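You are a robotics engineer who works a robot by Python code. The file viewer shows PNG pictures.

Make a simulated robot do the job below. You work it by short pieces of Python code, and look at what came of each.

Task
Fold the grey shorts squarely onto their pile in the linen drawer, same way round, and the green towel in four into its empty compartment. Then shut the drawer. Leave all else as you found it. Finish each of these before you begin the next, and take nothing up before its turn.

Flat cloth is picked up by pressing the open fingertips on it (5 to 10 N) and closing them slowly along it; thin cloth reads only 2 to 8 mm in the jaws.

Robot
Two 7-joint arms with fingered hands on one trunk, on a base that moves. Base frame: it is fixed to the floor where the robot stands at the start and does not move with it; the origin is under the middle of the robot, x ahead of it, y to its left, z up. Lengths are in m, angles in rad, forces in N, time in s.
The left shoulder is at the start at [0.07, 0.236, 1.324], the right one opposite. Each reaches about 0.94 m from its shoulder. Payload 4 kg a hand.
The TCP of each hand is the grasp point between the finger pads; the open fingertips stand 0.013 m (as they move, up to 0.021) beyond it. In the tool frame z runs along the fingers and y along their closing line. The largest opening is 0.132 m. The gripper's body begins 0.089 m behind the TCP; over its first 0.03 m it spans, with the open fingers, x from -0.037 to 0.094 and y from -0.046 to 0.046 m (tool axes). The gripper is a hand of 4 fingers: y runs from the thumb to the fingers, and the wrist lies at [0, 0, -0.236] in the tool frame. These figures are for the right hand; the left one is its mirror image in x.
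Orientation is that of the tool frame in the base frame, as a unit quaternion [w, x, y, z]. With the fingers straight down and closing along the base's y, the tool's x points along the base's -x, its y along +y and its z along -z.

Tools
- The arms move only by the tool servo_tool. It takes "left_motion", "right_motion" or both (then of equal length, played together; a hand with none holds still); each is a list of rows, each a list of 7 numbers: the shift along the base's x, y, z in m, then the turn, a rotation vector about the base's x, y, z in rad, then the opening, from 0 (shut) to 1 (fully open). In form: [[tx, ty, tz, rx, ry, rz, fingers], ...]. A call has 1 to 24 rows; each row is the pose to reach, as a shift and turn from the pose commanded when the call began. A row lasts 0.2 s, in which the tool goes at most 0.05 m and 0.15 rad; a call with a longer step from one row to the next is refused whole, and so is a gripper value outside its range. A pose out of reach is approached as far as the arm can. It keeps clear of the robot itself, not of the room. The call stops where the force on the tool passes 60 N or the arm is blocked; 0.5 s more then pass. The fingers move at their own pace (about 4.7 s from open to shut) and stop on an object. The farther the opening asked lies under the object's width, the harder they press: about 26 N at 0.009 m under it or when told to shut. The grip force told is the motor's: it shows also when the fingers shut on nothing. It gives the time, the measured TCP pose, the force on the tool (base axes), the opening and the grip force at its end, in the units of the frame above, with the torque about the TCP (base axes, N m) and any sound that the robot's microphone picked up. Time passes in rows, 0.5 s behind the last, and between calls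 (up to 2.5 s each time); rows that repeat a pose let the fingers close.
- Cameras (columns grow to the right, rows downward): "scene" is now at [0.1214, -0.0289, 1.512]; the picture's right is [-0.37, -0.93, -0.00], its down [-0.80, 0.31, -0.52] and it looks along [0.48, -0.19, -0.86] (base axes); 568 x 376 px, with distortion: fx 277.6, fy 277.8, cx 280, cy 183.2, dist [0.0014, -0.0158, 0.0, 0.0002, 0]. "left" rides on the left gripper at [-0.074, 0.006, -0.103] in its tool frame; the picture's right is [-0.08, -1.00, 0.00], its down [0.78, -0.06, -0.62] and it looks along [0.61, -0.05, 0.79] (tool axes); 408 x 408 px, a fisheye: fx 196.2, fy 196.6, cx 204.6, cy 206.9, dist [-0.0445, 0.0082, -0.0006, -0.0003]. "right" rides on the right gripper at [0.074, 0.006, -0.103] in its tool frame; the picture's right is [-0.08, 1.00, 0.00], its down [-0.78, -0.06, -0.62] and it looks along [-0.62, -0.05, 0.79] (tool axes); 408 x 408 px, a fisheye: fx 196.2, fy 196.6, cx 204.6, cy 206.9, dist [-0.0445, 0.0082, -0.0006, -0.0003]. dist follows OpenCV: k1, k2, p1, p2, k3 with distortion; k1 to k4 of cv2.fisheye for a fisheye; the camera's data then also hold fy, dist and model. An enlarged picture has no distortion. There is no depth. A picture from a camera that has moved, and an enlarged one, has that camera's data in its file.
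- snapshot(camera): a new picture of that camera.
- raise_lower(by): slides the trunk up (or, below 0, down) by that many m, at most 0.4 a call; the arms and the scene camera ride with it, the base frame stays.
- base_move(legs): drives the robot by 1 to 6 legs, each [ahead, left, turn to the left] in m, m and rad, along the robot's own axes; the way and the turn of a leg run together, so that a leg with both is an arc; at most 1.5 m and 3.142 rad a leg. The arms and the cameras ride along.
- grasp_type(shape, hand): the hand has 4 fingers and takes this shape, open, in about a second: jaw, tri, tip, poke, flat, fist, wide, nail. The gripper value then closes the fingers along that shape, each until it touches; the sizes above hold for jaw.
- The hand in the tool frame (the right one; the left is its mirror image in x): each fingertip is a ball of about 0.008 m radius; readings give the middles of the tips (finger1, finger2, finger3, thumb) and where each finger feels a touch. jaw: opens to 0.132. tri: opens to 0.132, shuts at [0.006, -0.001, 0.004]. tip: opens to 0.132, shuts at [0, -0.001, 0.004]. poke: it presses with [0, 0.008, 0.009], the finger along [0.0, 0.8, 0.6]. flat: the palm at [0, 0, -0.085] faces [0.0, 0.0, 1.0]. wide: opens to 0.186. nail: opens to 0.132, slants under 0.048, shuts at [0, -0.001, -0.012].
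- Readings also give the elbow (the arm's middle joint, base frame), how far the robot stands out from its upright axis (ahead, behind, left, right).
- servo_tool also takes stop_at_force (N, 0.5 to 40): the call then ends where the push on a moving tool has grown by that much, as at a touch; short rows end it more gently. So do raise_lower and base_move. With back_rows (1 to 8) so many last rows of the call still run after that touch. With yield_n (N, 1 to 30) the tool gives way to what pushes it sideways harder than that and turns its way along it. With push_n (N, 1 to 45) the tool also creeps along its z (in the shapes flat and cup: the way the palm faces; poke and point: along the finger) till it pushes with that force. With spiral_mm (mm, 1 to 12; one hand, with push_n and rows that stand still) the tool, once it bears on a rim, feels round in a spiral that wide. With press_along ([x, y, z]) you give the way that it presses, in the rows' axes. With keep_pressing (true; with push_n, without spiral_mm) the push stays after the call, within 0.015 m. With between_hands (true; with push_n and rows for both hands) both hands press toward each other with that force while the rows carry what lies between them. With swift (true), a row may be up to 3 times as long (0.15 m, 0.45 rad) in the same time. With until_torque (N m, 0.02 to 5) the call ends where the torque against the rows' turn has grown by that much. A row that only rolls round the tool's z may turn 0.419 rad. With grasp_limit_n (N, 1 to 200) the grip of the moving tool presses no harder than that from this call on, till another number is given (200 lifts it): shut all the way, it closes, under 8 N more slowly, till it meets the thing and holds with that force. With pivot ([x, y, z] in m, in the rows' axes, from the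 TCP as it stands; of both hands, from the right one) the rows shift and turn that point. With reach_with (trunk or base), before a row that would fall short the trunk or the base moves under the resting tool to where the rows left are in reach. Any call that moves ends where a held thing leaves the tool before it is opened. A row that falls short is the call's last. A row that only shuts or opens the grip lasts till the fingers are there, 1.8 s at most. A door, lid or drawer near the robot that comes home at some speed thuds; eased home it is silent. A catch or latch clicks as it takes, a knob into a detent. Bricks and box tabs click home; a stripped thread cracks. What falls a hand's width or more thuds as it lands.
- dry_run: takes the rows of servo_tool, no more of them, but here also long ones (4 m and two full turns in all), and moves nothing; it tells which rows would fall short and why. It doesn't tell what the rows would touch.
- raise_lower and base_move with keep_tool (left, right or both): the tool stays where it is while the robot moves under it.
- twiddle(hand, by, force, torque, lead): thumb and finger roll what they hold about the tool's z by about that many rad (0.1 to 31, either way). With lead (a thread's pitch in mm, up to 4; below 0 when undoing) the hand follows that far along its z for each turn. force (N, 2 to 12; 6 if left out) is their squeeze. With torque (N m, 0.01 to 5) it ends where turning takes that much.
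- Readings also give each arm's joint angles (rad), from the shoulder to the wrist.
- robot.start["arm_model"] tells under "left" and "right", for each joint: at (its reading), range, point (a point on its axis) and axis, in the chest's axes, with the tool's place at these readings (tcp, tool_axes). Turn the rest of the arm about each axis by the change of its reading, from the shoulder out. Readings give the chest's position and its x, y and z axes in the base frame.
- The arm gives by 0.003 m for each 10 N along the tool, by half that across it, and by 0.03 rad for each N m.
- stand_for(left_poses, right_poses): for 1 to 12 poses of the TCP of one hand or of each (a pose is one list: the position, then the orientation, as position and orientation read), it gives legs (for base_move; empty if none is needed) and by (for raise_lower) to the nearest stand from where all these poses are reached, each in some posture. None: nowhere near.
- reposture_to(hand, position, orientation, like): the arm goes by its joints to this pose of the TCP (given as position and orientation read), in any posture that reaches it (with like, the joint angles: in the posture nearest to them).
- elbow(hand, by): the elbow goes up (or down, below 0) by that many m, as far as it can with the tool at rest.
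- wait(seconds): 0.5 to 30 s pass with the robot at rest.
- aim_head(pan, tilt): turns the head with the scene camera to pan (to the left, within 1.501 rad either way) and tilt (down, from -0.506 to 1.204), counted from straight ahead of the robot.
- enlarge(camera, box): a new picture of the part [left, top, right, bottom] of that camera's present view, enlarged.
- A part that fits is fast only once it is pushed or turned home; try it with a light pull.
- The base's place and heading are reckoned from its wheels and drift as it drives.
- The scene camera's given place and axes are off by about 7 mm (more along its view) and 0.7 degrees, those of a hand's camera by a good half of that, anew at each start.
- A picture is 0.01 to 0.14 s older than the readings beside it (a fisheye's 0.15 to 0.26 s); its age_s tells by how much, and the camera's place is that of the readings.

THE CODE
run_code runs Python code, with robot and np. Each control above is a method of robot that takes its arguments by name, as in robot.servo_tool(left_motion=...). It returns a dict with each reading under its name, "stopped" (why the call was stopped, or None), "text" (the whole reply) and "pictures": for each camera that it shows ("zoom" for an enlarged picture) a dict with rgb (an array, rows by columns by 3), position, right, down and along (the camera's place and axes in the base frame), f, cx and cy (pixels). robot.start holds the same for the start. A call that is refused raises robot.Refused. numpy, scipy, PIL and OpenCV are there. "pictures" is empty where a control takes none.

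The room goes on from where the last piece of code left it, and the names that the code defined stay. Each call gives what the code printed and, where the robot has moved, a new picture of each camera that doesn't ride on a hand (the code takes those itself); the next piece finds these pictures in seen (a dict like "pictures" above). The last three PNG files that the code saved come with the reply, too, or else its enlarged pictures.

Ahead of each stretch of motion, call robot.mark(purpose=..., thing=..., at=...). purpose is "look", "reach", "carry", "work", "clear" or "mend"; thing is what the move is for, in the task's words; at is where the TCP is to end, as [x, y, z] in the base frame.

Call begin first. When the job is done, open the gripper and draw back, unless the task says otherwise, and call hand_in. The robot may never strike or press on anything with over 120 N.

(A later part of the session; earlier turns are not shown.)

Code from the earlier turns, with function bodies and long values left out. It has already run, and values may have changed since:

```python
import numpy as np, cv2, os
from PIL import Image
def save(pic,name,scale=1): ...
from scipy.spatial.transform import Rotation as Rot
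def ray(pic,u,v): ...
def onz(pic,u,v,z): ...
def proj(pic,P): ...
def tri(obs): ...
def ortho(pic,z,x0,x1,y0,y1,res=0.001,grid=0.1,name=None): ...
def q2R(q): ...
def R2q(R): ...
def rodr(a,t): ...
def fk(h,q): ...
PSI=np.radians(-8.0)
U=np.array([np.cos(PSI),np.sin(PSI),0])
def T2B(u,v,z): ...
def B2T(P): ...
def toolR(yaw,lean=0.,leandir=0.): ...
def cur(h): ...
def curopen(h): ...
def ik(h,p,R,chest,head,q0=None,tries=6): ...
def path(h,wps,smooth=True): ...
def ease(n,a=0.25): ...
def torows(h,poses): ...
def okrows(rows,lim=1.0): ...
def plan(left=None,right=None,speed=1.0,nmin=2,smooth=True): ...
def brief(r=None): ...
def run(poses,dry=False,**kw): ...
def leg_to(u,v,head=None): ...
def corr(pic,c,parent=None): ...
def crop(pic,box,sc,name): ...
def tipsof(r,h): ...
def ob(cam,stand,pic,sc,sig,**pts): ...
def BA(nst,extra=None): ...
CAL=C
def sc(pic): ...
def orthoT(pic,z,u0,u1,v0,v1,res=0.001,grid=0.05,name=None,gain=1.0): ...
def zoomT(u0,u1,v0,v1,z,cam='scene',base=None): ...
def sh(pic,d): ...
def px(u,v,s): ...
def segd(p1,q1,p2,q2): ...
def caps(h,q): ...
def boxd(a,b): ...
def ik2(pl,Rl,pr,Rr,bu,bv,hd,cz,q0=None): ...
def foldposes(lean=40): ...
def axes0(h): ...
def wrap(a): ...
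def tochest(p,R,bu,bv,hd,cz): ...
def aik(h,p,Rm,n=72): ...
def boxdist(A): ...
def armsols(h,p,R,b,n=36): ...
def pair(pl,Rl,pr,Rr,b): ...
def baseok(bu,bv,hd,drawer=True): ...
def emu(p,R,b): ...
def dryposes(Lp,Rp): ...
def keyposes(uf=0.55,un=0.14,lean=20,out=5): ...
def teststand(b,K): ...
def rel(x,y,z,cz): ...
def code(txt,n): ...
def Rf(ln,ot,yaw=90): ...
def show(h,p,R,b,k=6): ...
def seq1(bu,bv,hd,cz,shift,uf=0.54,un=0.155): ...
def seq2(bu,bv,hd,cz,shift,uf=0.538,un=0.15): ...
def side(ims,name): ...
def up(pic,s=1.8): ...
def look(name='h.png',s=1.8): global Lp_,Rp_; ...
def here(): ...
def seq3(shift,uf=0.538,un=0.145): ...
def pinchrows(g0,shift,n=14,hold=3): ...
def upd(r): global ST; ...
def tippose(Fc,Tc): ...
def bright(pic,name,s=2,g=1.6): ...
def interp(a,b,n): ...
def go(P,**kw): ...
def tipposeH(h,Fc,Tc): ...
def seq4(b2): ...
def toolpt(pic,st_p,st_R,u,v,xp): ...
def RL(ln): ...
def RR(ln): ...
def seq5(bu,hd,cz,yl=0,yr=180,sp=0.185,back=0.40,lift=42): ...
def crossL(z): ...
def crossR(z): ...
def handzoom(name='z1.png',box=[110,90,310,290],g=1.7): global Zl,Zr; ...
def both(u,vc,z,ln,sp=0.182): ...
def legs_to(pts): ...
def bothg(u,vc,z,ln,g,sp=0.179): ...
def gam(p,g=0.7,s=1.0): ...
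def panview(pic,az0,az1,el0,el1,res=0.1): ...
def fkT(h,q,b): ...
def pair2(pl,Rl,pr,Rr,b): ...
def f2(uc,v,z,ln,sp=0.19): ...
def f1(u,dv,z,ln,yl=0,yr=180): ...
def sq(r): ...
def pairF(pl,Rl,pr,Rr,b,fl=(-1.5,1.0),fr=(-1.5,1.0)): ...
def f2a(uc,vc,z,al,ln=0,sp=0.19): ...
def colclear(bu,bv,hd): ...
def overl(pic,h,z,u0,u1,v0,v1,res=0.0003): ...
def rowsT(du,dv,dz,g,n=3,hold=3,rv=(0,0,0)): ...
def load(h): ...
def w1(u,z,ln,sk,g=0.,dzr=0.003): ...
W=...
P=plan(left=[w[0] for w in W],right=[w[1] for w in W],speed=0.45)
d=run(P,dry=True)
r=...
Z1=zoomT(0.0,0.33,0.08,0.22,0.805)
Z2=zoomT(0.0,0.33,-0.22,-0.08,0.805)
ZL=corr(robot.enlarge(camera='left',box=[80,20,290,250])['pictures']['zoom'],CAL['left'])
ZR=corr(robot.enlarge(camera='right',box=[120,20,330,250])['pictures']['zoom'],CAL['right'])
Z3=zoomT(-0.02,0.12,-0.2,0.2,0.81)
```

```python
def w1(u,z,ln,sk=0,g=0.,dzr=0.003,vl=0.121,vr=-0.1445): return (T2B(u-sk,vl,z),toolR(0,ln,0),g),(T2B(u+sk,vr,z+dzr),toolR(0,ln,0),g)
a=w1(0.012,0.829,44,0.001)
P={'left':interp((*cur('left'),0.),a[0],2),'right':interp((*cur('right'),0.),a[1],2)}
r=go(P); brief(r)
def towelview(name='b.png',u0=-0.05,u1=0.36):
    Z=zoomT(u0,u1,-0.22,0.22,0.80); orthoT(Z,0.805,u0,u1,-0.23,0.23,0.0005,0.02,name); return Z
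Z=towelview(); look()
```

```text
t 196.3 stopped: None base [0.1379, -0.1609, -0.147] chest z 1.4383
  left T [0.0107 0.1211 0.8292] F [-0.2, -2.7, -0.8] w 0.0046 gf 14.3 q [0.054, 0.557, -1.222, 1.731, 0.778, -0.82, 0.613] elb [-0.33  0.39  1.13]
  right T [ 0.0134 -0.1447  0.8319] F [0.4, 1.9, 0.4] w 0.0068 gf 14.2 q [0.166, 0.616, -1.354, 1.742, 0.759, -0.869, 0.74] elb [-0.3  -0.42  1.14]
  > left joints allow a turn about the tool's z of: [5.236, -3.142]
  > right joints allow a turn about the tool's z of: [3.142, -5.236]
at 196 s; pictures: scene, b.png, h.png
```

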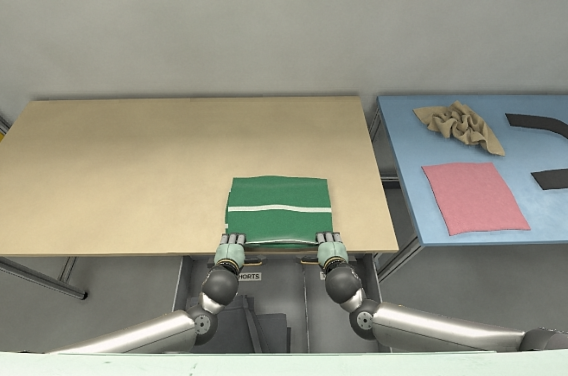

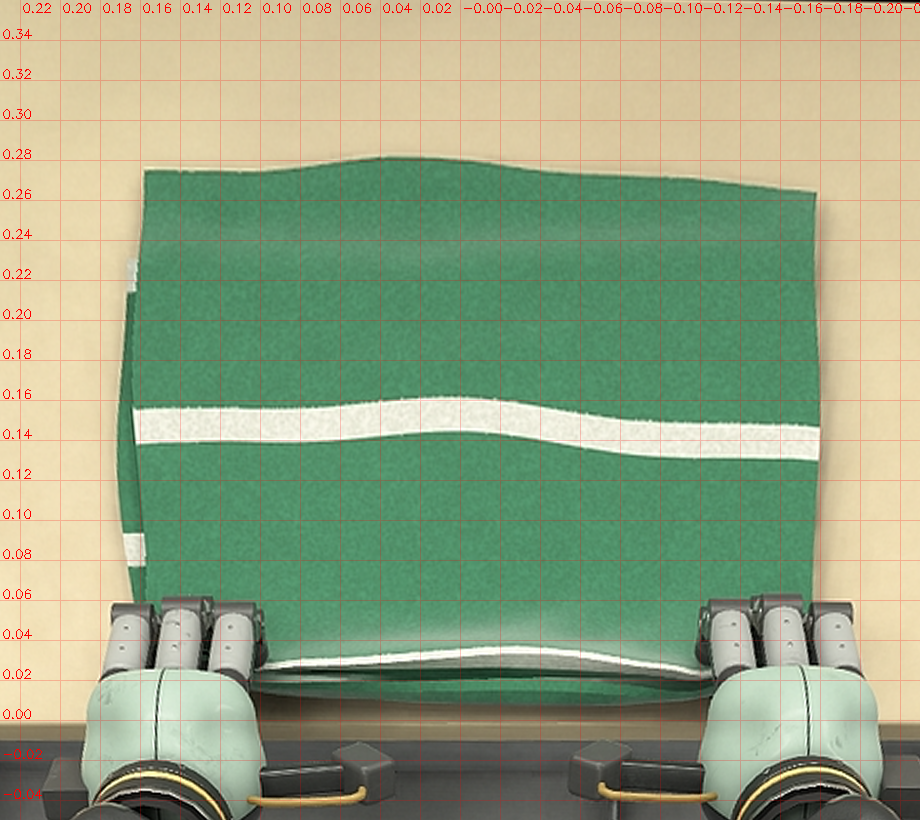

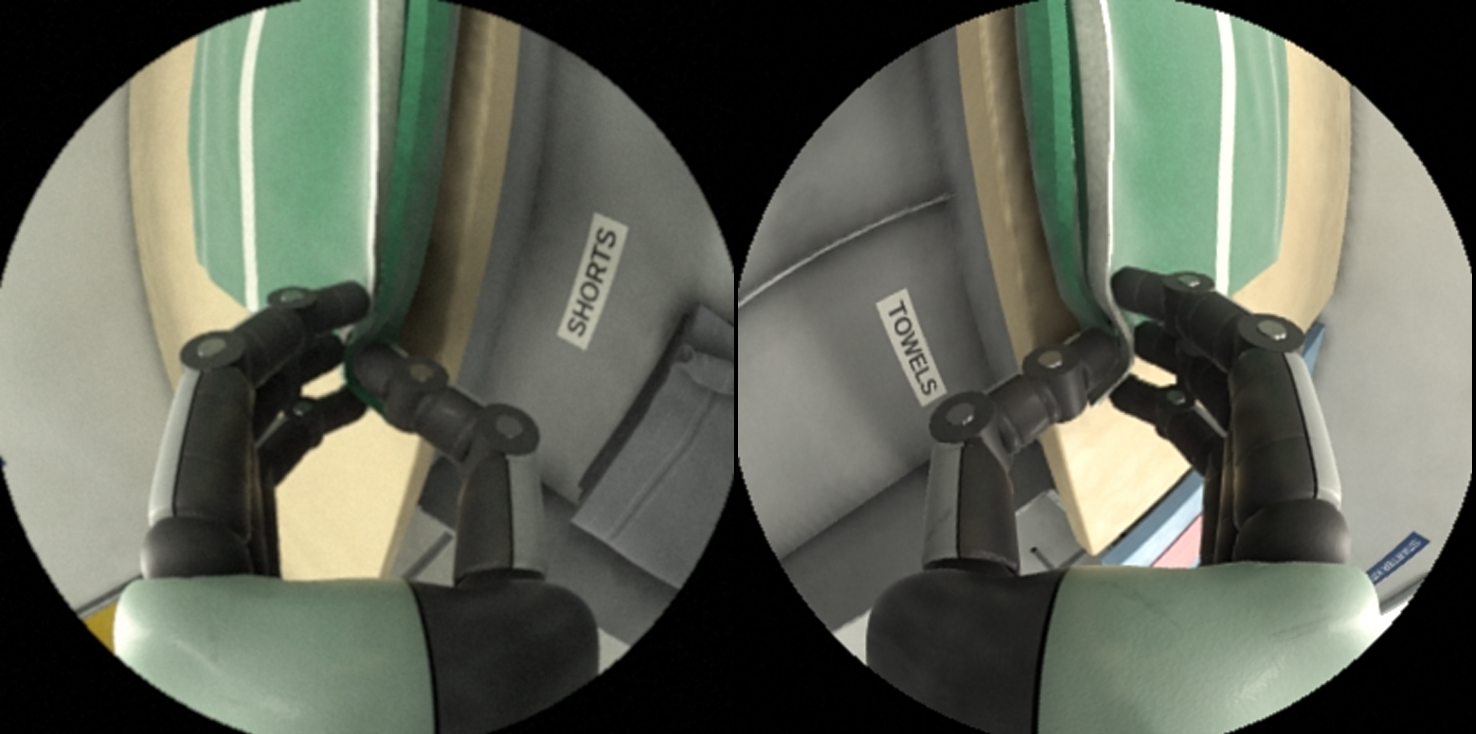

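```python
Zh=corr(robot.enlarge(camera='scene',box=[170,20,390,200])['pictures']['zoom'],CAL['scene'])
def onu(pic,x,y,u):
    o,d=ray(pic,x,y); t=(u-B2T(o)[0])/(d@U); return B2T(o+d*t)
for nm,c in (('edge L',(358,628)),('edge M',(560,603)),('edge R',(752,601)),('far edge R',(757,588)),('far edge M',(540,606)),('stripe low L',(338,509)),('stripe low M',(560,489)),('stripe low R',(777,494)),('top M',(560,365)),('thumb L',(362,385)),('thumb R',(768,375))):
    print(nm,[onu(Zh,*px(*c,2),u)[1:].round(3).tolist() for u in (0.29,0.305,0.32,0.335,0.35)])
```

```text
edge L [[0.167, 0.83], [0.172, 0.81], [0.176, 0.79], [0.181, 0.77], [0.185, 0.75]]
edge M [[-0.005, 0.862], [-0.004, 0.842], [-0.004, 0.823], [-0.004, 0.803], [-0.004, 0.784]]
edge R [[-0.164, 0.861], [-0.167, 0.842], [-0.171, 0.822], [-0.175, 0.803], [-0.179, 0.784]]
far edge R [[-0.165, 0.878], [-0.169, 0.859], [-0.173, 0.84], [-0.177, 0.821], [-0.181, 0.802]]
far edge M [[0.012, 0.858], [0.013, 0.838], [0.013, 0.819], [0.014, 0.799], [0.014, 0.78]]
stripe low L [[0.159, 0.979], [0.163, 0.962], [0.168, 0.946], [0.172, 0.93], [0.176, 0.913]]
stripe low M [[-0.006, 0.997], [-0.006, 0.981], [-0.006, 0.965], [-0.006, 0.949], [-0.006, 0.933]]
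stripe low R [[-0.166, 0.989], [-0.17, 0.973], [-0.174, 0.957], [-0.178, 0.941], [-0.182, 0.925]]
top M [[-0.008, 1.112], [-0.008, 1.1], [-0.007, 1.087], [-0.007, 1.074], [-0.007, 1.061]]
thumb L [[0.123, 1.098], [0.126, 1.084], [0.13, 1.071], [0.133, 1.058], [0.136, 1.044]]
thumb R [[-0.144, 1.102], [-0.147, 1.089], [-0.151, 1.076], [-0.154, 1.062], [-0.157, 1.049]]
at 196 s; pictures: 441_zoom.png
```

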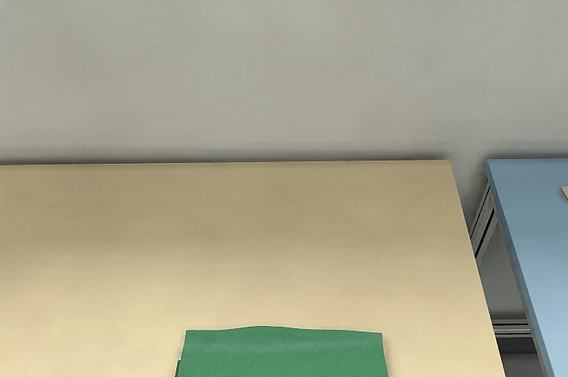

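```python
robot.mark(purpose='mend',thing='green towel, ends uneven after the first fold',at=T2B(0.08,-0.144,0.828).tolist())
k=dict(vl=0.120,vr=-0.144)
W=[w1(0.06,0.91,50,**k),w1(0.17,1.03,60,**k),w1(0.29,1.095,67,**k),w1(0.42,1.105,70,**k)]
P=plan(left=[w[0] for w in W],right=[w[1] for w in W],speed=0.5)
d=run(P,dry=True)
if 'every row' in d['text']:
    r=go(P); brief(r); look()
    Zh=corr(robot.enlarge(camera='scene',box=[190,50,370,190])['pictures']['zoom'],CAL['scene']); Image.fromarray(gam(Zh,0.8,2)).save('c.png')
```

```text
28 rows; dry: every row is in reach
left fingertips at the last pose, as now bent (base frame): [[0.999, -0.175, 1.112], [1.007, -0.153, 1.117], [1.003, -0.13, 1.109], [0.994, -0.152, 1.101]]
right fingertips at the last pose, as now bent (base frame): [[0.968, -0.392, 1.117], [0.969, -0.415, 1.121], [0.959, -0.437, 1.113], [0.956, -0.413, 1.103]]
t 203.9 stopped: None base [0.1379, -0.1609, -0.147] chest z 1.4381
  left T [0.4199 0.119  1.105 ] F [-0.5, -2.4, -0.7] w 0.0042 gf 13.9 q [0.712, 0.276, -0.846, 1.222, 0.284, -0.667, 0.684] elb [-0.12  0.3   1.19]
  right T [ 0.4196 -0.1449  1.1079] F [0.9, 2.0, 0.3] w 0.0068 gf 13.7 q [0.759, 0.326, -0.922, 1.232, 0.23, -0.679, 0.794] elb [-0.11 -0.33  1.21]
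  > left joints allow a turn about the tool's z of: [5.585, -1.92]
  > right joints allow a turn about the tool's z of: [2.269, -5.585]
at 205 s; pictures: scene, h.png, c.png
```

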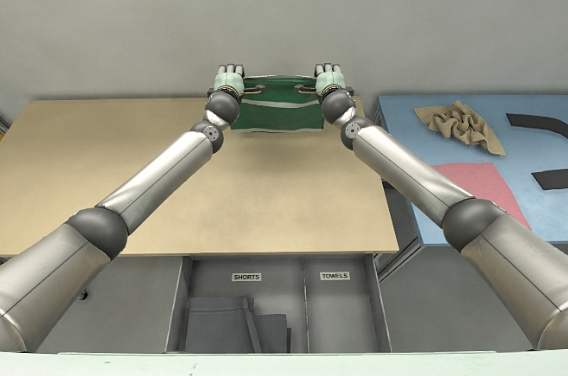

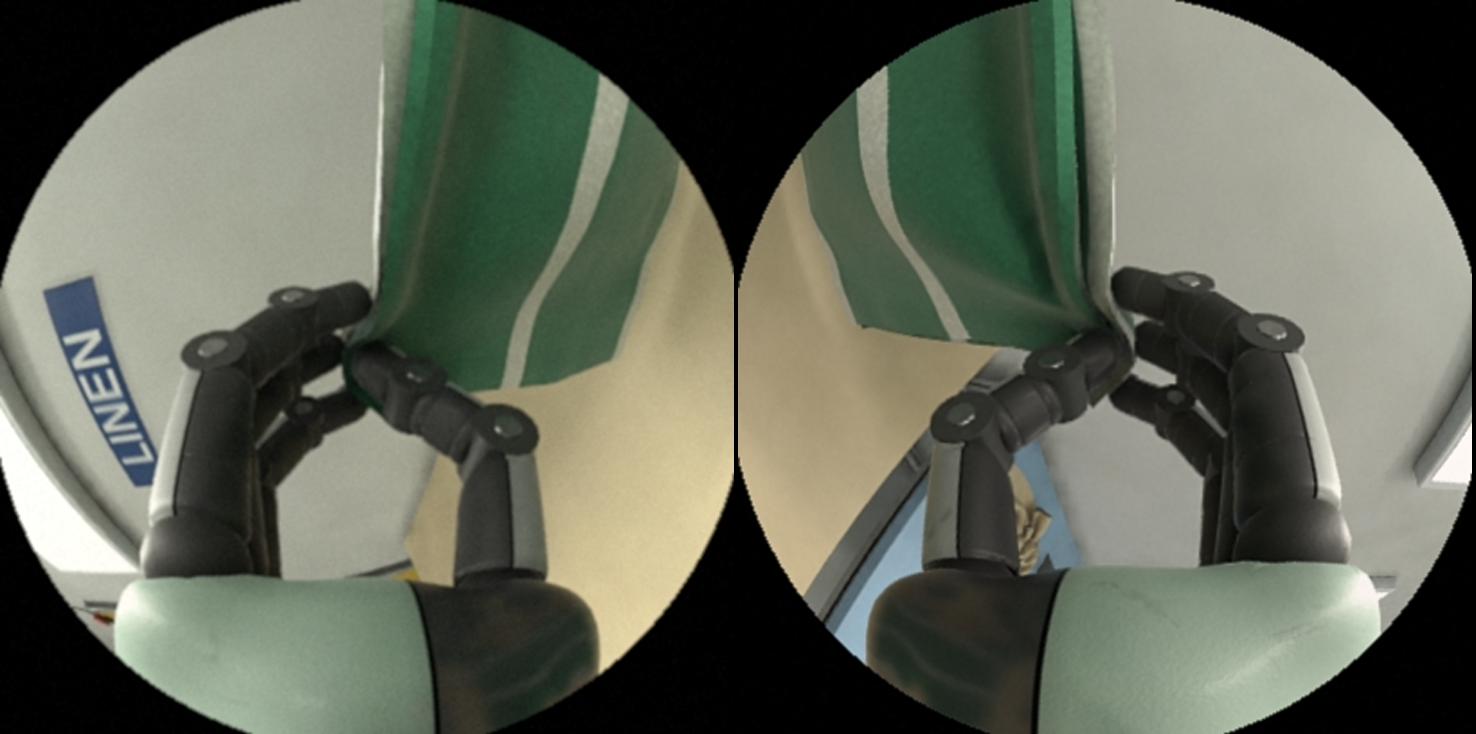

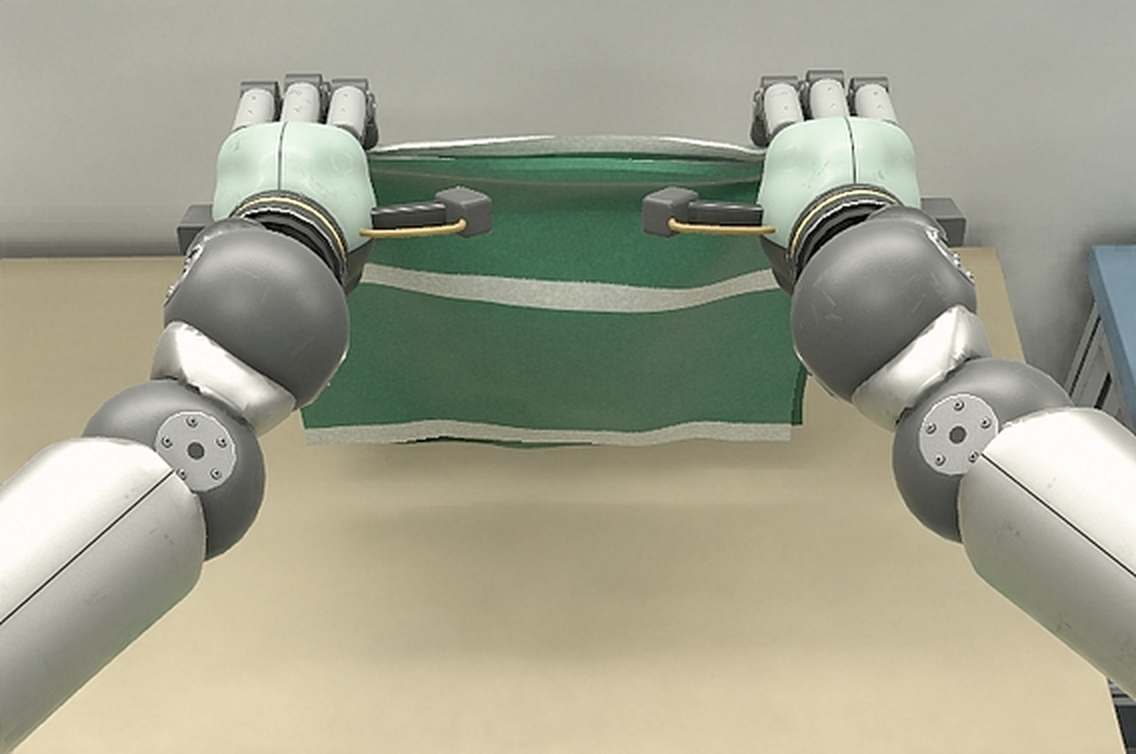

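```python
ZL=corr(robot.enlarge(camera='left',box=[290,90,400,230])['pictures']['zoom'],CAL['left'])
ZR=corr(robot.enlarge(camera='right',box=[15,70,125,210])['pictures']['zoom'],CAL['right'])
side([gam(ZL,0.7,1.8),gam(ZR,0.7,1.8)],'b.png')
print('near L',tri([(Zh,*px(308,444,2)),(Lp_,*px(612,362,1.8))]), B2T(tri([(Zh,*px(308,444,2)),(Lp_,*px(612,362,1.8))])[0]))
print('near R',B2T(tri([(Zh,*px(790,440,2)),(Rp_,*px(857-738,325,1.8))])[0]),tri([(Zh,*px(790,440,2)),(Rp_,*px(857-738,325,1.8))])[1])
for nm,c in (('far R',(803,425)),('far M',(470,447))):
    print(nm,[onu(Zh,*px(*c,2),u)[1:].round(3).tolist() for u in (0.42,0.43,0.44,0.45,0.46)])
```

```text
near L (array([ 1.0185, -0.107 ,  0.8664]), [0.0003, 0.0003]) [0.4374 0.1675 0.8664]
near R [ 0.4527 -0.1731  0.8508] [0.0035, 0.0035]
far R [[-0.17, 0.896], [-0.173, 0.886], [-0.175, 0.876], [-0.177, 0.866], [-0.179, 0.856]]
far M [[0.054, 0.879], [0.055, 0.869], [0.056, 0.859], [0.056, 0.848], [0.057, 0.838]]
at 205 s; pictures: b.png
```

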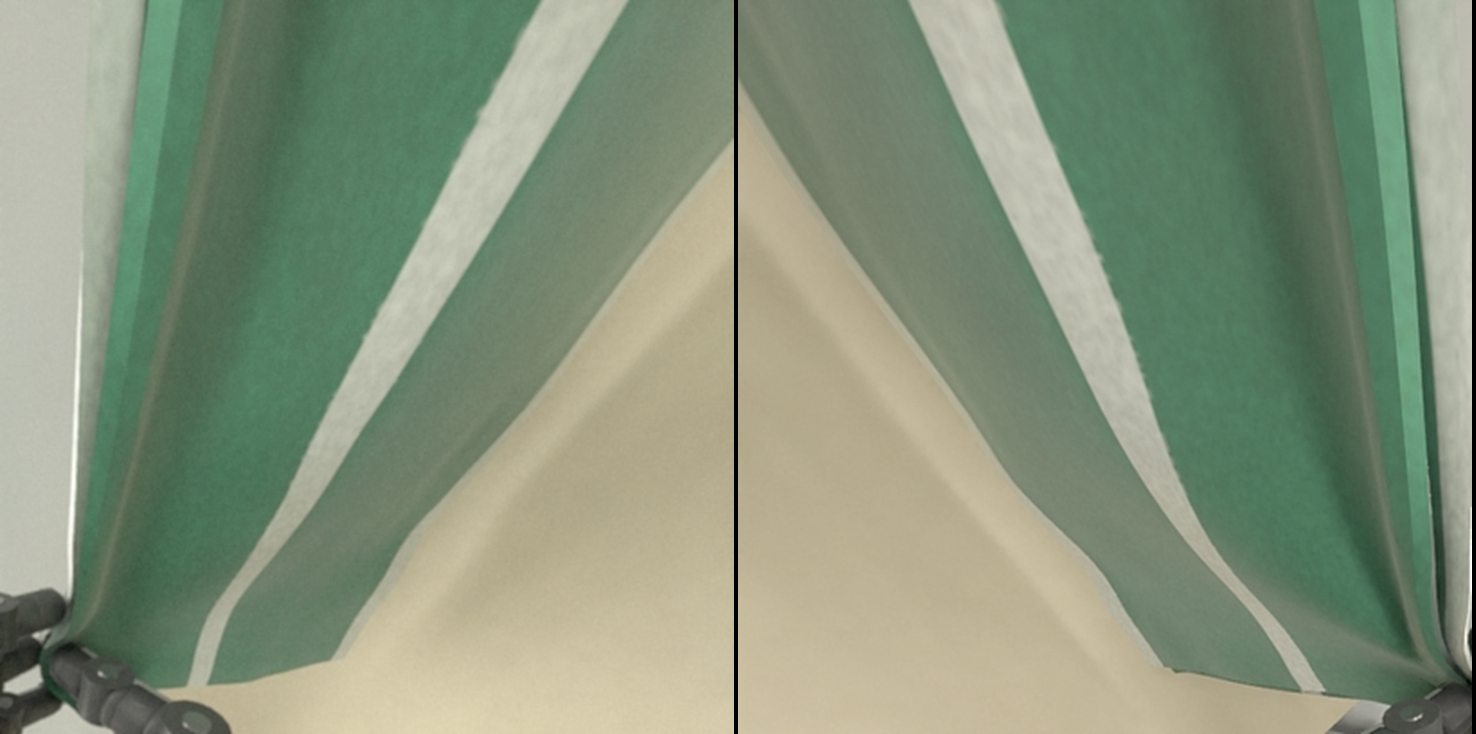

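```python
W=[w1(0.388,1.06,70,**k),w1(0.345,1.032,70,**k),w1(0.285,1.012,68,**k),w1(0.185,0.928,58,**k),w1(0.095,0.85,46,**k),w1(0.058,0.825,40,**k)]
P=plan(left=[w[0] for w in W],right=[w[1] for w in W],speed=0.5)
d=run(P,dry=True)
if 'every row' in d['text']:
    r=go(P); brief(r); look(); Z=towelview()
```

```text
24 rows; dry: every row is in reach
left fingertips at the last pose, as now bent (base frame): [[0.641, -0.125, 0.828], [0.653, -0.103, 0.83], [0.646, -0.079, 0.827], [0.634, -0.101, 0.824]]
right fingertips at the last pose, as now bent (base frame): [[0.613, -0.341, 0.832], [0.615, -0.365, 0.834], [0.603, -0.386, 0.83], [0.596, -0.362, 0.825]]
t 210.5 stopped: None base [0.1379, -0.1609, -0.147] chest z 1.4376
  left T [0.0576 0.1206 0.8256] F [-0.3, -2.3, -0.2] w 0.0038 gf 14.4 q [0.068, 0.501, -1.033, 1.674, 0.515, -0.876, 0.674] elb [-0.32  0.37  1.12]
  right T [ 0.0575 -0.1441  0.8289] F [0.8, 1.9, 0.5] w 0.0061 gf 14.2 q [0.157, 0.565, -1.148, 1.689, 0.487, -0.904, 0.801] elb [-0.3  -0.41  1.14]
  > left joints allow a turn about the tool's z of: [5.76, -2.443]
  > right joints allow a turn about the tool's z of: [2.793, -5.76]
at 211 s; pictures: scene, h.png, b.png
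```

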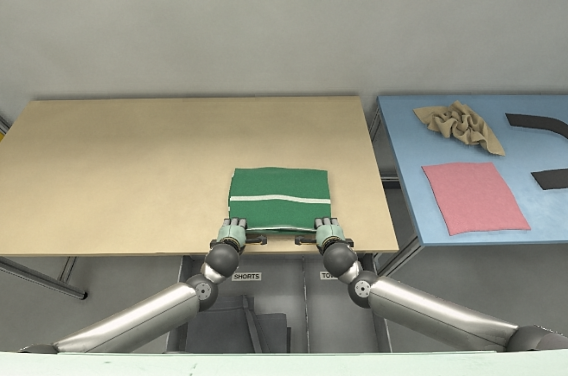

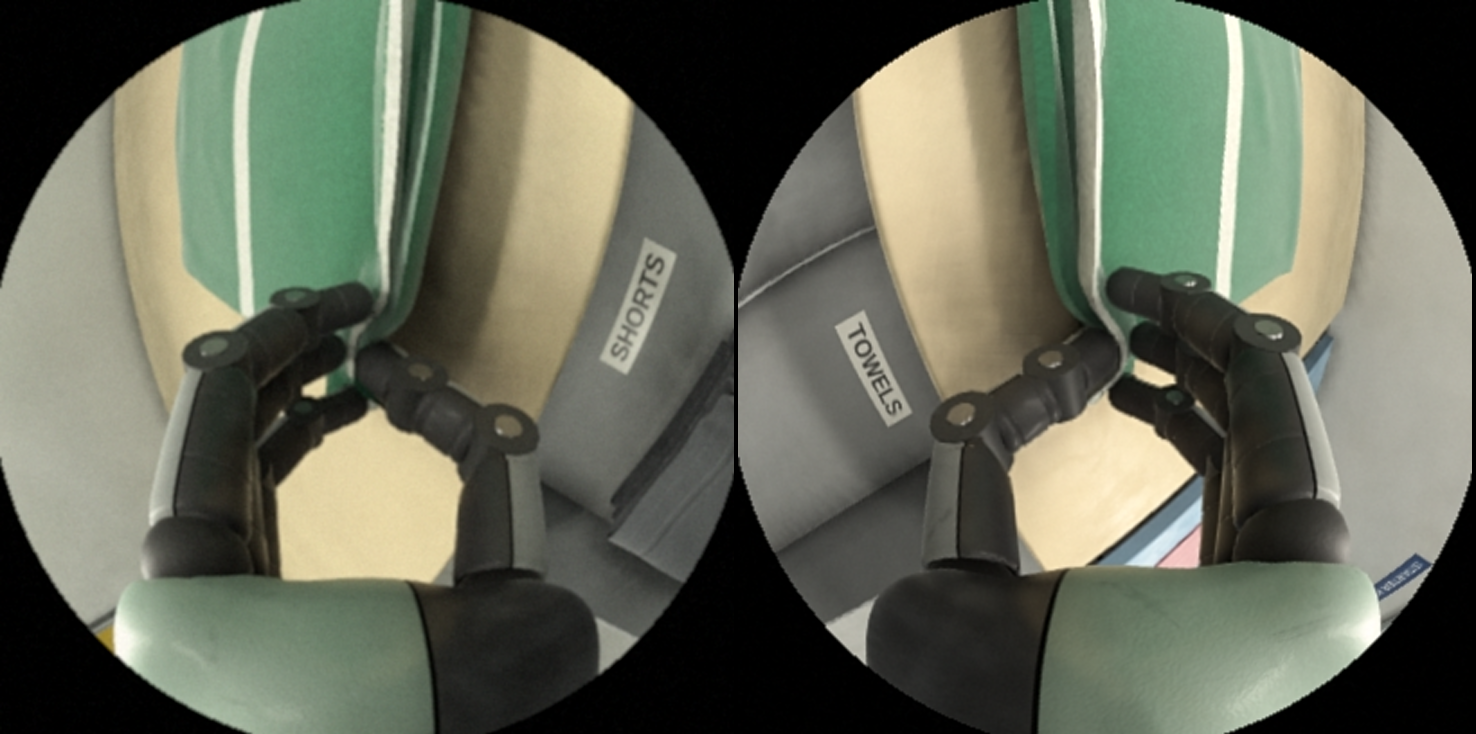

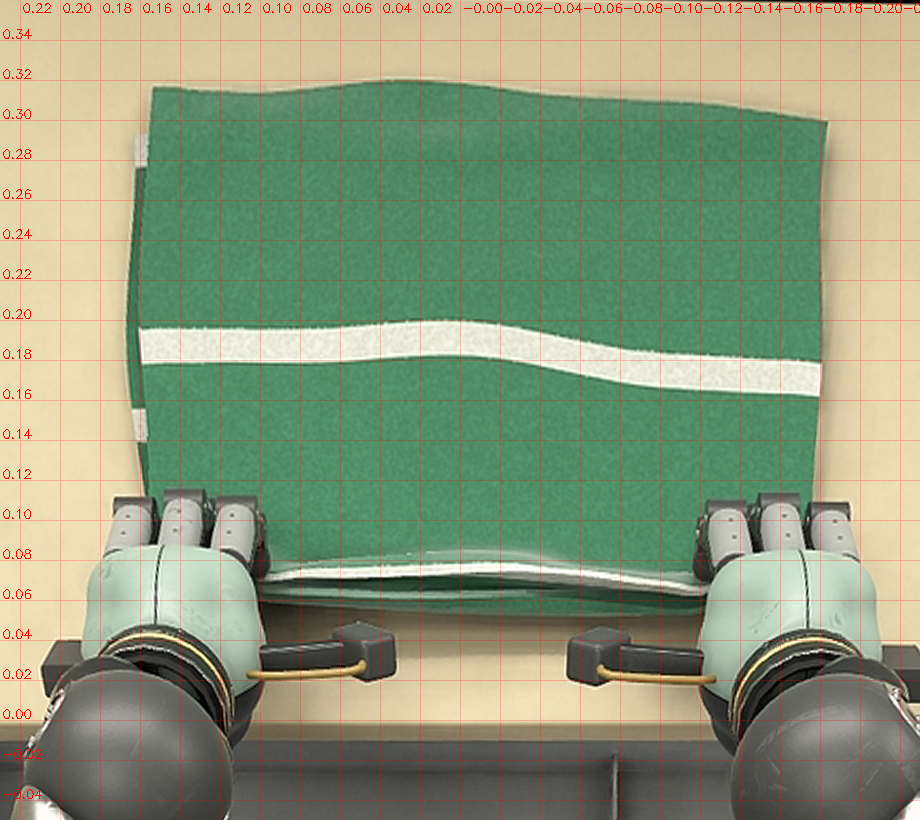

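```python
robot.mark(purpose='clear',thing='green towel',at=T2B(0.0,-0.144,0.885).tolist())
a=w1(0.056,0.828,40,g=0.3,**k); b=w1(0.028,0.838,38,g=0.38,**k); c=w1(0.0,0.885,28,g=0.40,**k)
P={h:interp((*cur(h),0.),a[i],7)+interp(a[i],b[i],3)+interp(b[i],c[i],3) for i,h in enumerate(('left','right'))}
r=go(P); brief(r); look(); Z=towelview()
```

```text
t 213.7 stopped: None base [0.1379, -0.1609, -0.147] chest z 1.4383
  left T [0.     0.1198 0.8848] F [-0.3, -0.6, -0.3] w 0.0513 gf 0.0 q [-0.052, 0.532, -0.841, 1.993, 0.291, -1.25, 0.684] elb [-0.35  0.39  1.13]
  right T [-0.0001 -0.144   0.8875] F [0.5, 0.0, 0.7] w 0.0509 gf 0.2 q [-0.026, 0.579, -0.833, 2.007, 0.122, -1.251, 0.848] elb [-0.35 -0.41  1.13]
  > left joints allow a turn about the tool's z of: [6.109, -2.094]
  > right joints allow a turn about the tool's z of: [2.443, -6.109]
at 214 s; pictures: scene, h.png, b.png
```

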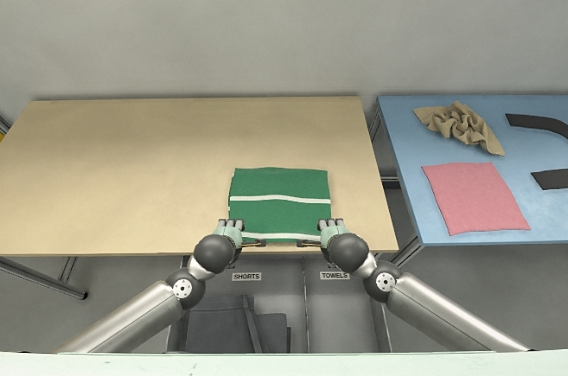

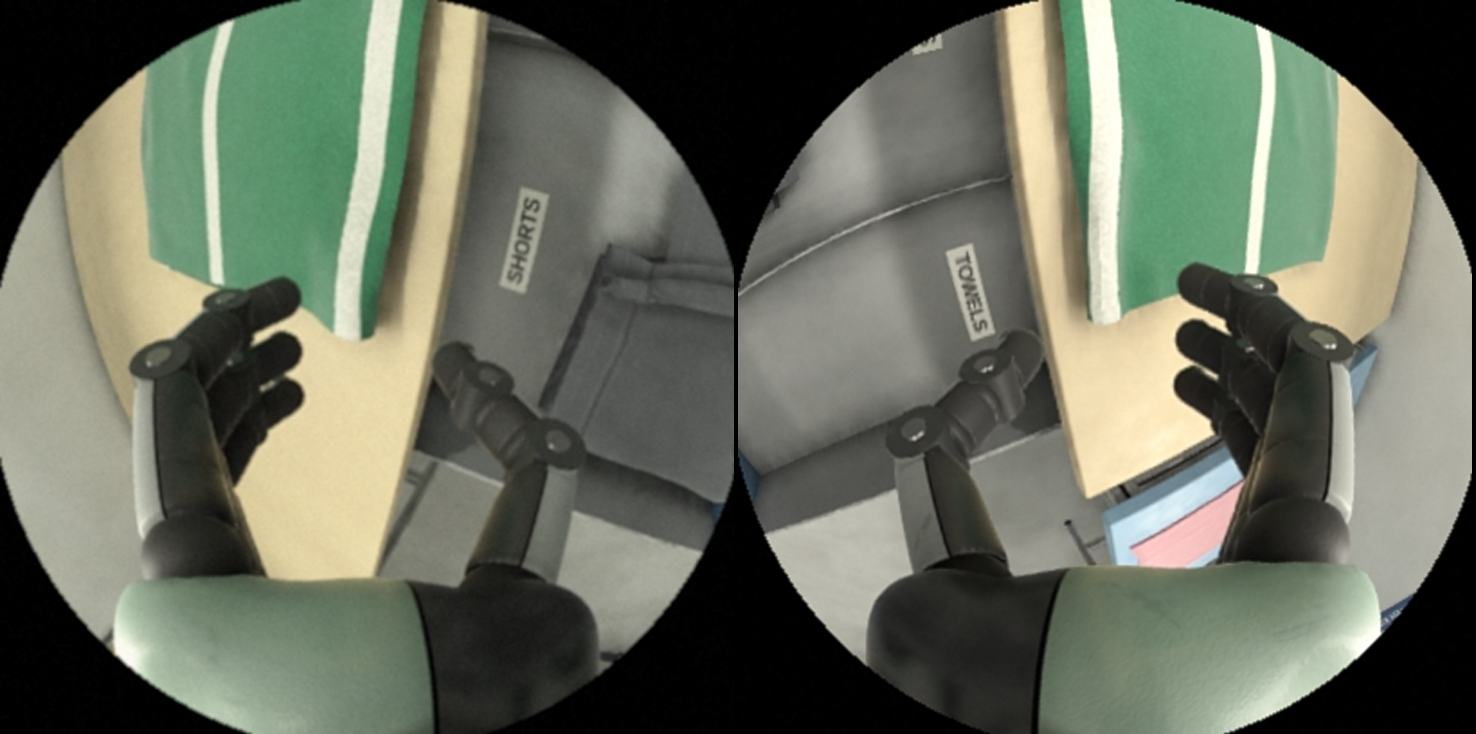

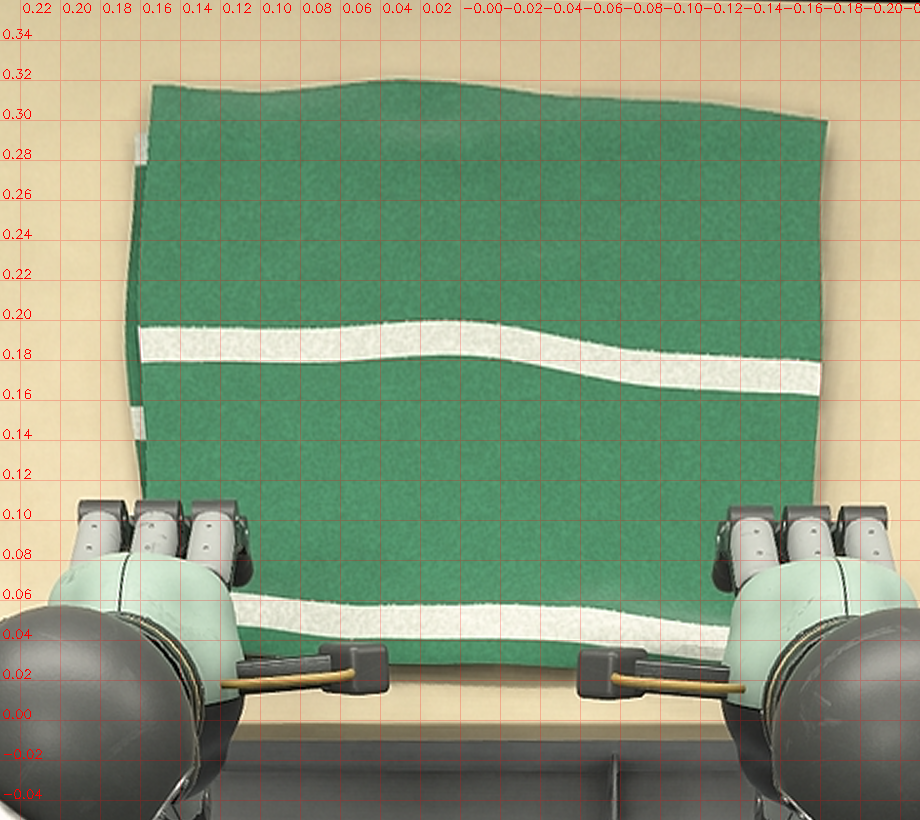

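```python
def f2(uc,v,z,ln,sp=0.186,g=0.): return (T2B(uc+sp/2,v,z),toolR(-90,ln,-90),g),(T2B(uc-sp/2,v,z),toolR(90,ln,-90),g)
def sc2(w,b,**kw): return pairF(w[0][0],w[0][1],w[1][0],w[1][1],b,**kw)
cz=1.438
for bb in [(-0.22,0.39,-47),(-0.18,0.385,-50),(-0.15,0.38,-50),(-0.18,0.37,-55),(-0.14,0.37,-55),(-0.15,0.355,-62)]:
    r1=sc2(f2(0.175,-0.015,0.815,0),(*bb,cz)); r2=sc2(f2(0.175,-0.015,1.0,45),(*bb,cz))
    print(bb,'%.3f'%colclear(*bb),sq(r1),'| up',sq(r2))
for bb in [(-0.35,0.33,-65),(-0.30,0.32,-72),(-0.25,0.31,-80),(-0.22,0.30,-90)]:
    print(bb,'%.3f'%colclear(*bb),[ '%.2f'%sc2(f2(-0.21,v,z,ln),(*bb,c))[0] for v,z,ln,c in ((-0.24,1.0,55,1.438),(-0.24,0.86,55,1.30),(-0.17,0.76,40,1.30),(-0.115,0.70,25,1.30))],sq(sc2(f2(-0.21,-0.24,0.86,55),(*bb,1.3))),sq(sc2(f2(-0.21,-0.115,0.70,25),(*bb,1.3))))
```

```text
(-0.22, 0.39, -47) 0.045 0.28 [0.8, -0.1, -0.3, 0.4, -0.4, -1.1, -0.1] [0.2, -0.1, -0.4, 1.2, 0.3, -1.5, -2.2] | up 0.03 [0.3, -0.4, 0.4, 1.6, -1.0, -1.2, -0.2] [0.7, 0.3, -1.4, 1.7, 0.0, -2.0, -1.2]
(-0.18, 0.385, -50) 0.047 0.31 [0.6, -0.1, -0.3, 0.8, -0.4, -1.3, -0.1] [0.1, -0.1, -0.4, 1.3, 0.2, -1.5, -2.2] | up 0.01 [0.2, -0.3, 0.4, 1.7, -1.0, -1.2, -0.1] [0.7, 0.3, -1.5, 1.8, 0.1, -2.0, -1.2]
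(-0.15, 0.38, -50) 0.042 0.31 [0.5, -0.1, -0.3, 0.9, -0.4, -1.4, 0.1] [0.1, -0.1, -0.5, 1.4, 0.6, -1.5, -2.6] | up -1.00 None None
(-0.18, 0.37, -55) 0.045 0.31 [0.4, -0.1, -0.2, 1.0, 0.2, -1.4, -0.6] [0.2, -0.1, -0.5, 1.3, -0.2, -1.5, -1.9] | up 0.01 [0.2, -0.4, 0.6, 1.8, -1.3, -1.2, 0.1] [0.6, 0.2, -1.4, 1.8, -0.2, -2.0, -1.1]
(-0.14, 0.37, -55) 0.045 0.31 [0.3, -0.1, -0.2, 1.1, -0.0, -1.5, -0.3] [0.1, -0.1, -0.5, 1.4, 0.5, -1.5, -2.5] | up -1.00 None None
(-0.15, 0.355, -62) 0.048 0.31 [0.2, -0.0, -0.1, 1.3, 0.2, -1.5, -0.6] [0.2, -0.1, -0.6, 1.3, -0.5, -1.5, -1.6] | up 0.00 [0.0, -0.3, 0.6, 2.0, -1.4, -1.1, 0.3] [0.6, 0.1, -1.4, 1.8, -0.4, -2.0, -1.0]
(-0.35, 0.33, -65) 0.058 ['0.31', '0.31', '0.31', '0.31'] 0.31 [0.1, -0.1, -0.4, 1.7, 0.0, -0.8, -0.1] [0.8, 0.7, -1.4, 1.9, -1.0, -1.6, -0.4] 0.31 [0.3, 0.3, -0.9, 1.5, -0.5, -1.0, 1.0] [0.2, 0.6, -1.1, 1.8, -0.3, -1.4, -1.3]
(-0.3, 0.32, -72) 0.043 ['0.28', '0.27', '0.24', '0.31'] 0.27 [-0.1, -0.1, -0.4, 1.8, 0.2, -0.8, -0.2] [-0.2, -0.1, -0.4, 2.0, 0.9, -0.6, 2.7] 0.31 [0.3, 0.4, -1.0, 1.7, -0.4, -1.1, 1.1] [0.3, 0.6, -1.1, 1.8, -0.2, -1.3, -1.5]
(-0.25, 0.31, -80) 0.048 ['0.27', '0.26', '0.28', '0.31'] 0.26 [-0.2, -0.1, -0.5, 1.9, 0.4, -0.8, -0.3] [-0.3, -0.1, -0.4, 2.0, 0.7, -0.7, 2.7] 0.31 [0.3, 0.5, -1.1, 1.7, -0.3, -1.2, 1.2] [0.3, 0.6, -1.2, 1.9, -0.1, -1.3, -1.6]
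(-0.22, 0.3, -90) 0.061 ['0.31', '0.31', '0.31', '0.31'] 0.31 [-0.2, -0.1, -0.5, 2.0, 0.6, -0.7, -0.3] [0.5, 0.5, -1.4, 1.9, 1.1, -1.1, -2.7] 0.31 [0.2, 0.6, -1.1, 1.8, -0.1, -1.2, 1.3] [0.3, 0.6, -1.2, 1.8, -0.2, -1.2, -1.7]
at 214 s; pictures: none, as the robot has not moved
```

```python
B2=(-0.20,0.388,-49,1.438)
for z,ln,v in ((0.9,10,-0.015),(0.995,0,-0.015),(0.995,15,-0.015),(0.995,30,-0.015),(0.995,20,-0.05),(0.995,30,-0.05)):
    print(z,ln,v,sq(sc2(f2(0.175,v,z,ln),B2)))
def arc(a,b,n=12):
    # poses along a constant-twist leg from a to b (table frame)
    dt=np.radians(b[2]-a[2]); th=np.radians(a[2]); d=np.array(b[:2])-np.array(a[:2]); c,s=np.cos(th),np.sin(th); dl=np.array([c*d[0]+s*d[1],-s*d[0]+c*d[1]])
    Vm=lambda t: np.array([[np.sin(t),-(1-np.cos(t))],[1-np.cos(t),np.sin(t)]])/t if abs(t)>1e-6 else np.eye(2)
    w=np.linalg.solve(Vm(dt),dl); out=[]
    for f in np.linspace(0,1,n):
        e=Vm(dt*f)@(w*f); out.append((a[0]+c*e[0]-s*e[1],a[1]+s*e[0]+c*e[1],a[2]+np.degrees(dt*f)))
    return out
h0=here()[:3]
for mid in [(-0.45,0.32,-25),(-0.46,0.35,-30),(-0.44,0.37,-28)]:
    print(mid,[round(colclear(*p),3) for p in arc(h0,mid)],[round(colclear(*p),3) for p in arc(mid,B2[:3])])
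hb=here()
def carried(h,b):
    p,R=cur(h); pc,Rm=tochest(p,R,*hb); Rc=Rot.from_euler('z',PSI+np.radians(b[2])); return T2B(b[0],b[1],b[3])+Rc.apply(pc),Rc*Rot.from_matrix(Rm)
seq=[f2(0.175,-0.012,0.85,5),f2(0.175,-0.015,0.81,0),f2(0.175,-0.03,0.9,10),f2(0.175,-0.05,0.995,20)]
print(B2T(carried('left',B2)[0]),B2T(carried('right',B2)[0]))
Lp=[emu(p,R,B2) for p,R,g in interp((*carried('left',B2),0),seq[0][0],8)]+[emu(*s[0][:2],B2) for s in seq[1:]]
Rp=[emu(p,R,B2) for p,R,g in interp((*carried('right',B2),0),seq[0][1],8)]+[emu(*s[1][:2],B2) for s in seq[1:]]
print(dryposes(Lp,Rp))
```

```text
0.9 10 -0.015 0.31 [0.4, -0.1, -0.1, 1.2, -0.7, -1.5, 0.1] [0.2, 0.1, -0.7, 1.6, 0.4, -1.7, -2.1]
0.995 0 -0.015 0.01 [0.8, -0.1, -0.7, 1.0, 1.3, -2.0, -1.5] [0.2, -0.1, -0.4, 1.7, -0.1, -2.0, -2.0]
0.995 15 -0.015 0.08 [0.4, -0.1, -0.3, 1.4, 0.9, -1.7, -1.2] [0.3, 0.1, -0.7, 1.8, -0.1, -1.9, -1.7]
0.995 30 -0.015 0.09 [0.3, -0.3, 0.3, 1.6, -0.7, -1.5, -0.2] [0.5, 0.2, -1.1, 1.8, 0.0, -1.9, -1.5]
0.995 20 -0.05 0.12 [0.4, -0.2, -0.2, 1.4, 0.6, -1.6, -1.1] [0.3, 0.2, -0.7, 1.8, -0.0, -1.9, -1.7]
0.995 30 -0.05 0.13 [0.3, -0.3, 0.1, 1.5, -0.6, -1.4, -0.2] [0.5, 0.3, -1.0, 1.8, 0.1, -1.9, -1.6]
(-0.45, 0.32, -25) [np.float64(0.028), np.float64(0.034), np.float64(0.041), np.float64(0.049), np.float64(0.057), np.float64(0.067), np.float64(0.078), np.float64(0.077), np.float64(0.082), np.float64(0.088), np.float64(0.095), np.float64(0.102)] [np.float64(0.102), np.float64(0.088), np.float64(0.074), np.float64(0.061), np.float64(0.049), np.float64(0.039), np.float64(0.027), np.float64(0.016), np.float64(0.023), np.float64(0.032), np.float64(0.041), np.float64(0.048)]
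(-0.46, 0.35, -30) [np.float64(0.028), np.float64(0.037), np.float64(0.046), np.float64(0.056), np.float64(0.068), np.float64(0.083), np.float64(0.083), np.float64(0.088), np.float64(0.095), np.float64(0.103), np.float64(0.114), np.float64(0.125)] [np.float64(0.125), np.float64(0.109), np.float64(0.094), np.float64(0.081), np.float64(0.066), np.float64(0.052), np.float64(0.04), np.float64(0.03), np.float64(0.033), np.float64(0.039), np.float64(0.044), np.float64(0.048)]
(-0.44, 0.37, -28) [np.float64(0.028), np.float64(0.035), np.float64(0.042), np.float64(0.051), np.float64(0.063), np.float64(0.074), np.float64(0.077), np.float64(0.082), np.float64(0.089), np.float64(0.096), np.float64(0.106), np.float64(0.117)] [np.float64(0.117), np.float64(0.102), np.float64(0.088), np.float64(0.074), np.float64(0.061), np.float64(0.049), np.float64(0.036), np.float64(0.033), np.float64(0.037), np.float64(0.042), np.float64(0.045), np.float64(0.048)]
[0.1787 0.1525 0.8845] [-0.0191 -0.0219  0.8872]
every row is in reach
at 214 s; pictures: scene
```

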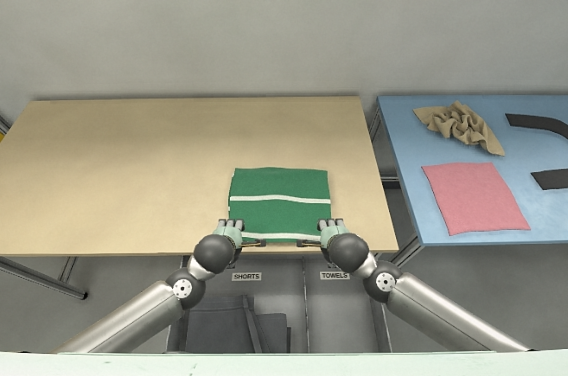

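```python
robot.mark(purpose='reach',thing='green towel, centre line for the second fold',at=T2B(0.082,-0.015,0.815).tolist())
lg=legs_to([(-0.44,0.38,-28),B2[:3]]); print(lg)
r=upd(robot.base_move(legs=lg)); brief(r); print(here())
look()
Z=zoomT(-0.02,0.36,-0.22,0.22,0.80); orthoT(Z,0.805,-0.05,0.36,-0.23,0.23,0.0005,0.02,'b.png')
```

```text
[[-0.10892501893146037, 0.3769916252221064, -0.4813185307179586], [0.1838733160952332, 0.15653911132586829, -0.36651914291880916]]
t 218.2 stopped: None base [0.4161, 0.1971, -1.002] chest z 1.4381
  left T [0.1752 0.144  0.8849] F [-0.6, -0.3, -0.4] w 0.0517 gf 0.0 q [-0.052, 0.534, -0.843, 1.995, 0.295, -1.25, 0.684] elb [0.15 0.58 1.13]
  right T [-0.0247 -0.0281  0.8875] F [0.4, -0.1, 0.0] w 0.0513 gf 0.0 q [-0.026, 0.579, -0.836, 2.007, 0.126, -1.251, 0.846] elb [-0.46  0.06  1.13]
(np.float64(-0.20141582683215792), np.float64(0.3848133114921029), np.float64(-49.41037107210849), 1.4381)
at 218 s; pictures: scene, h.png, b.png
```

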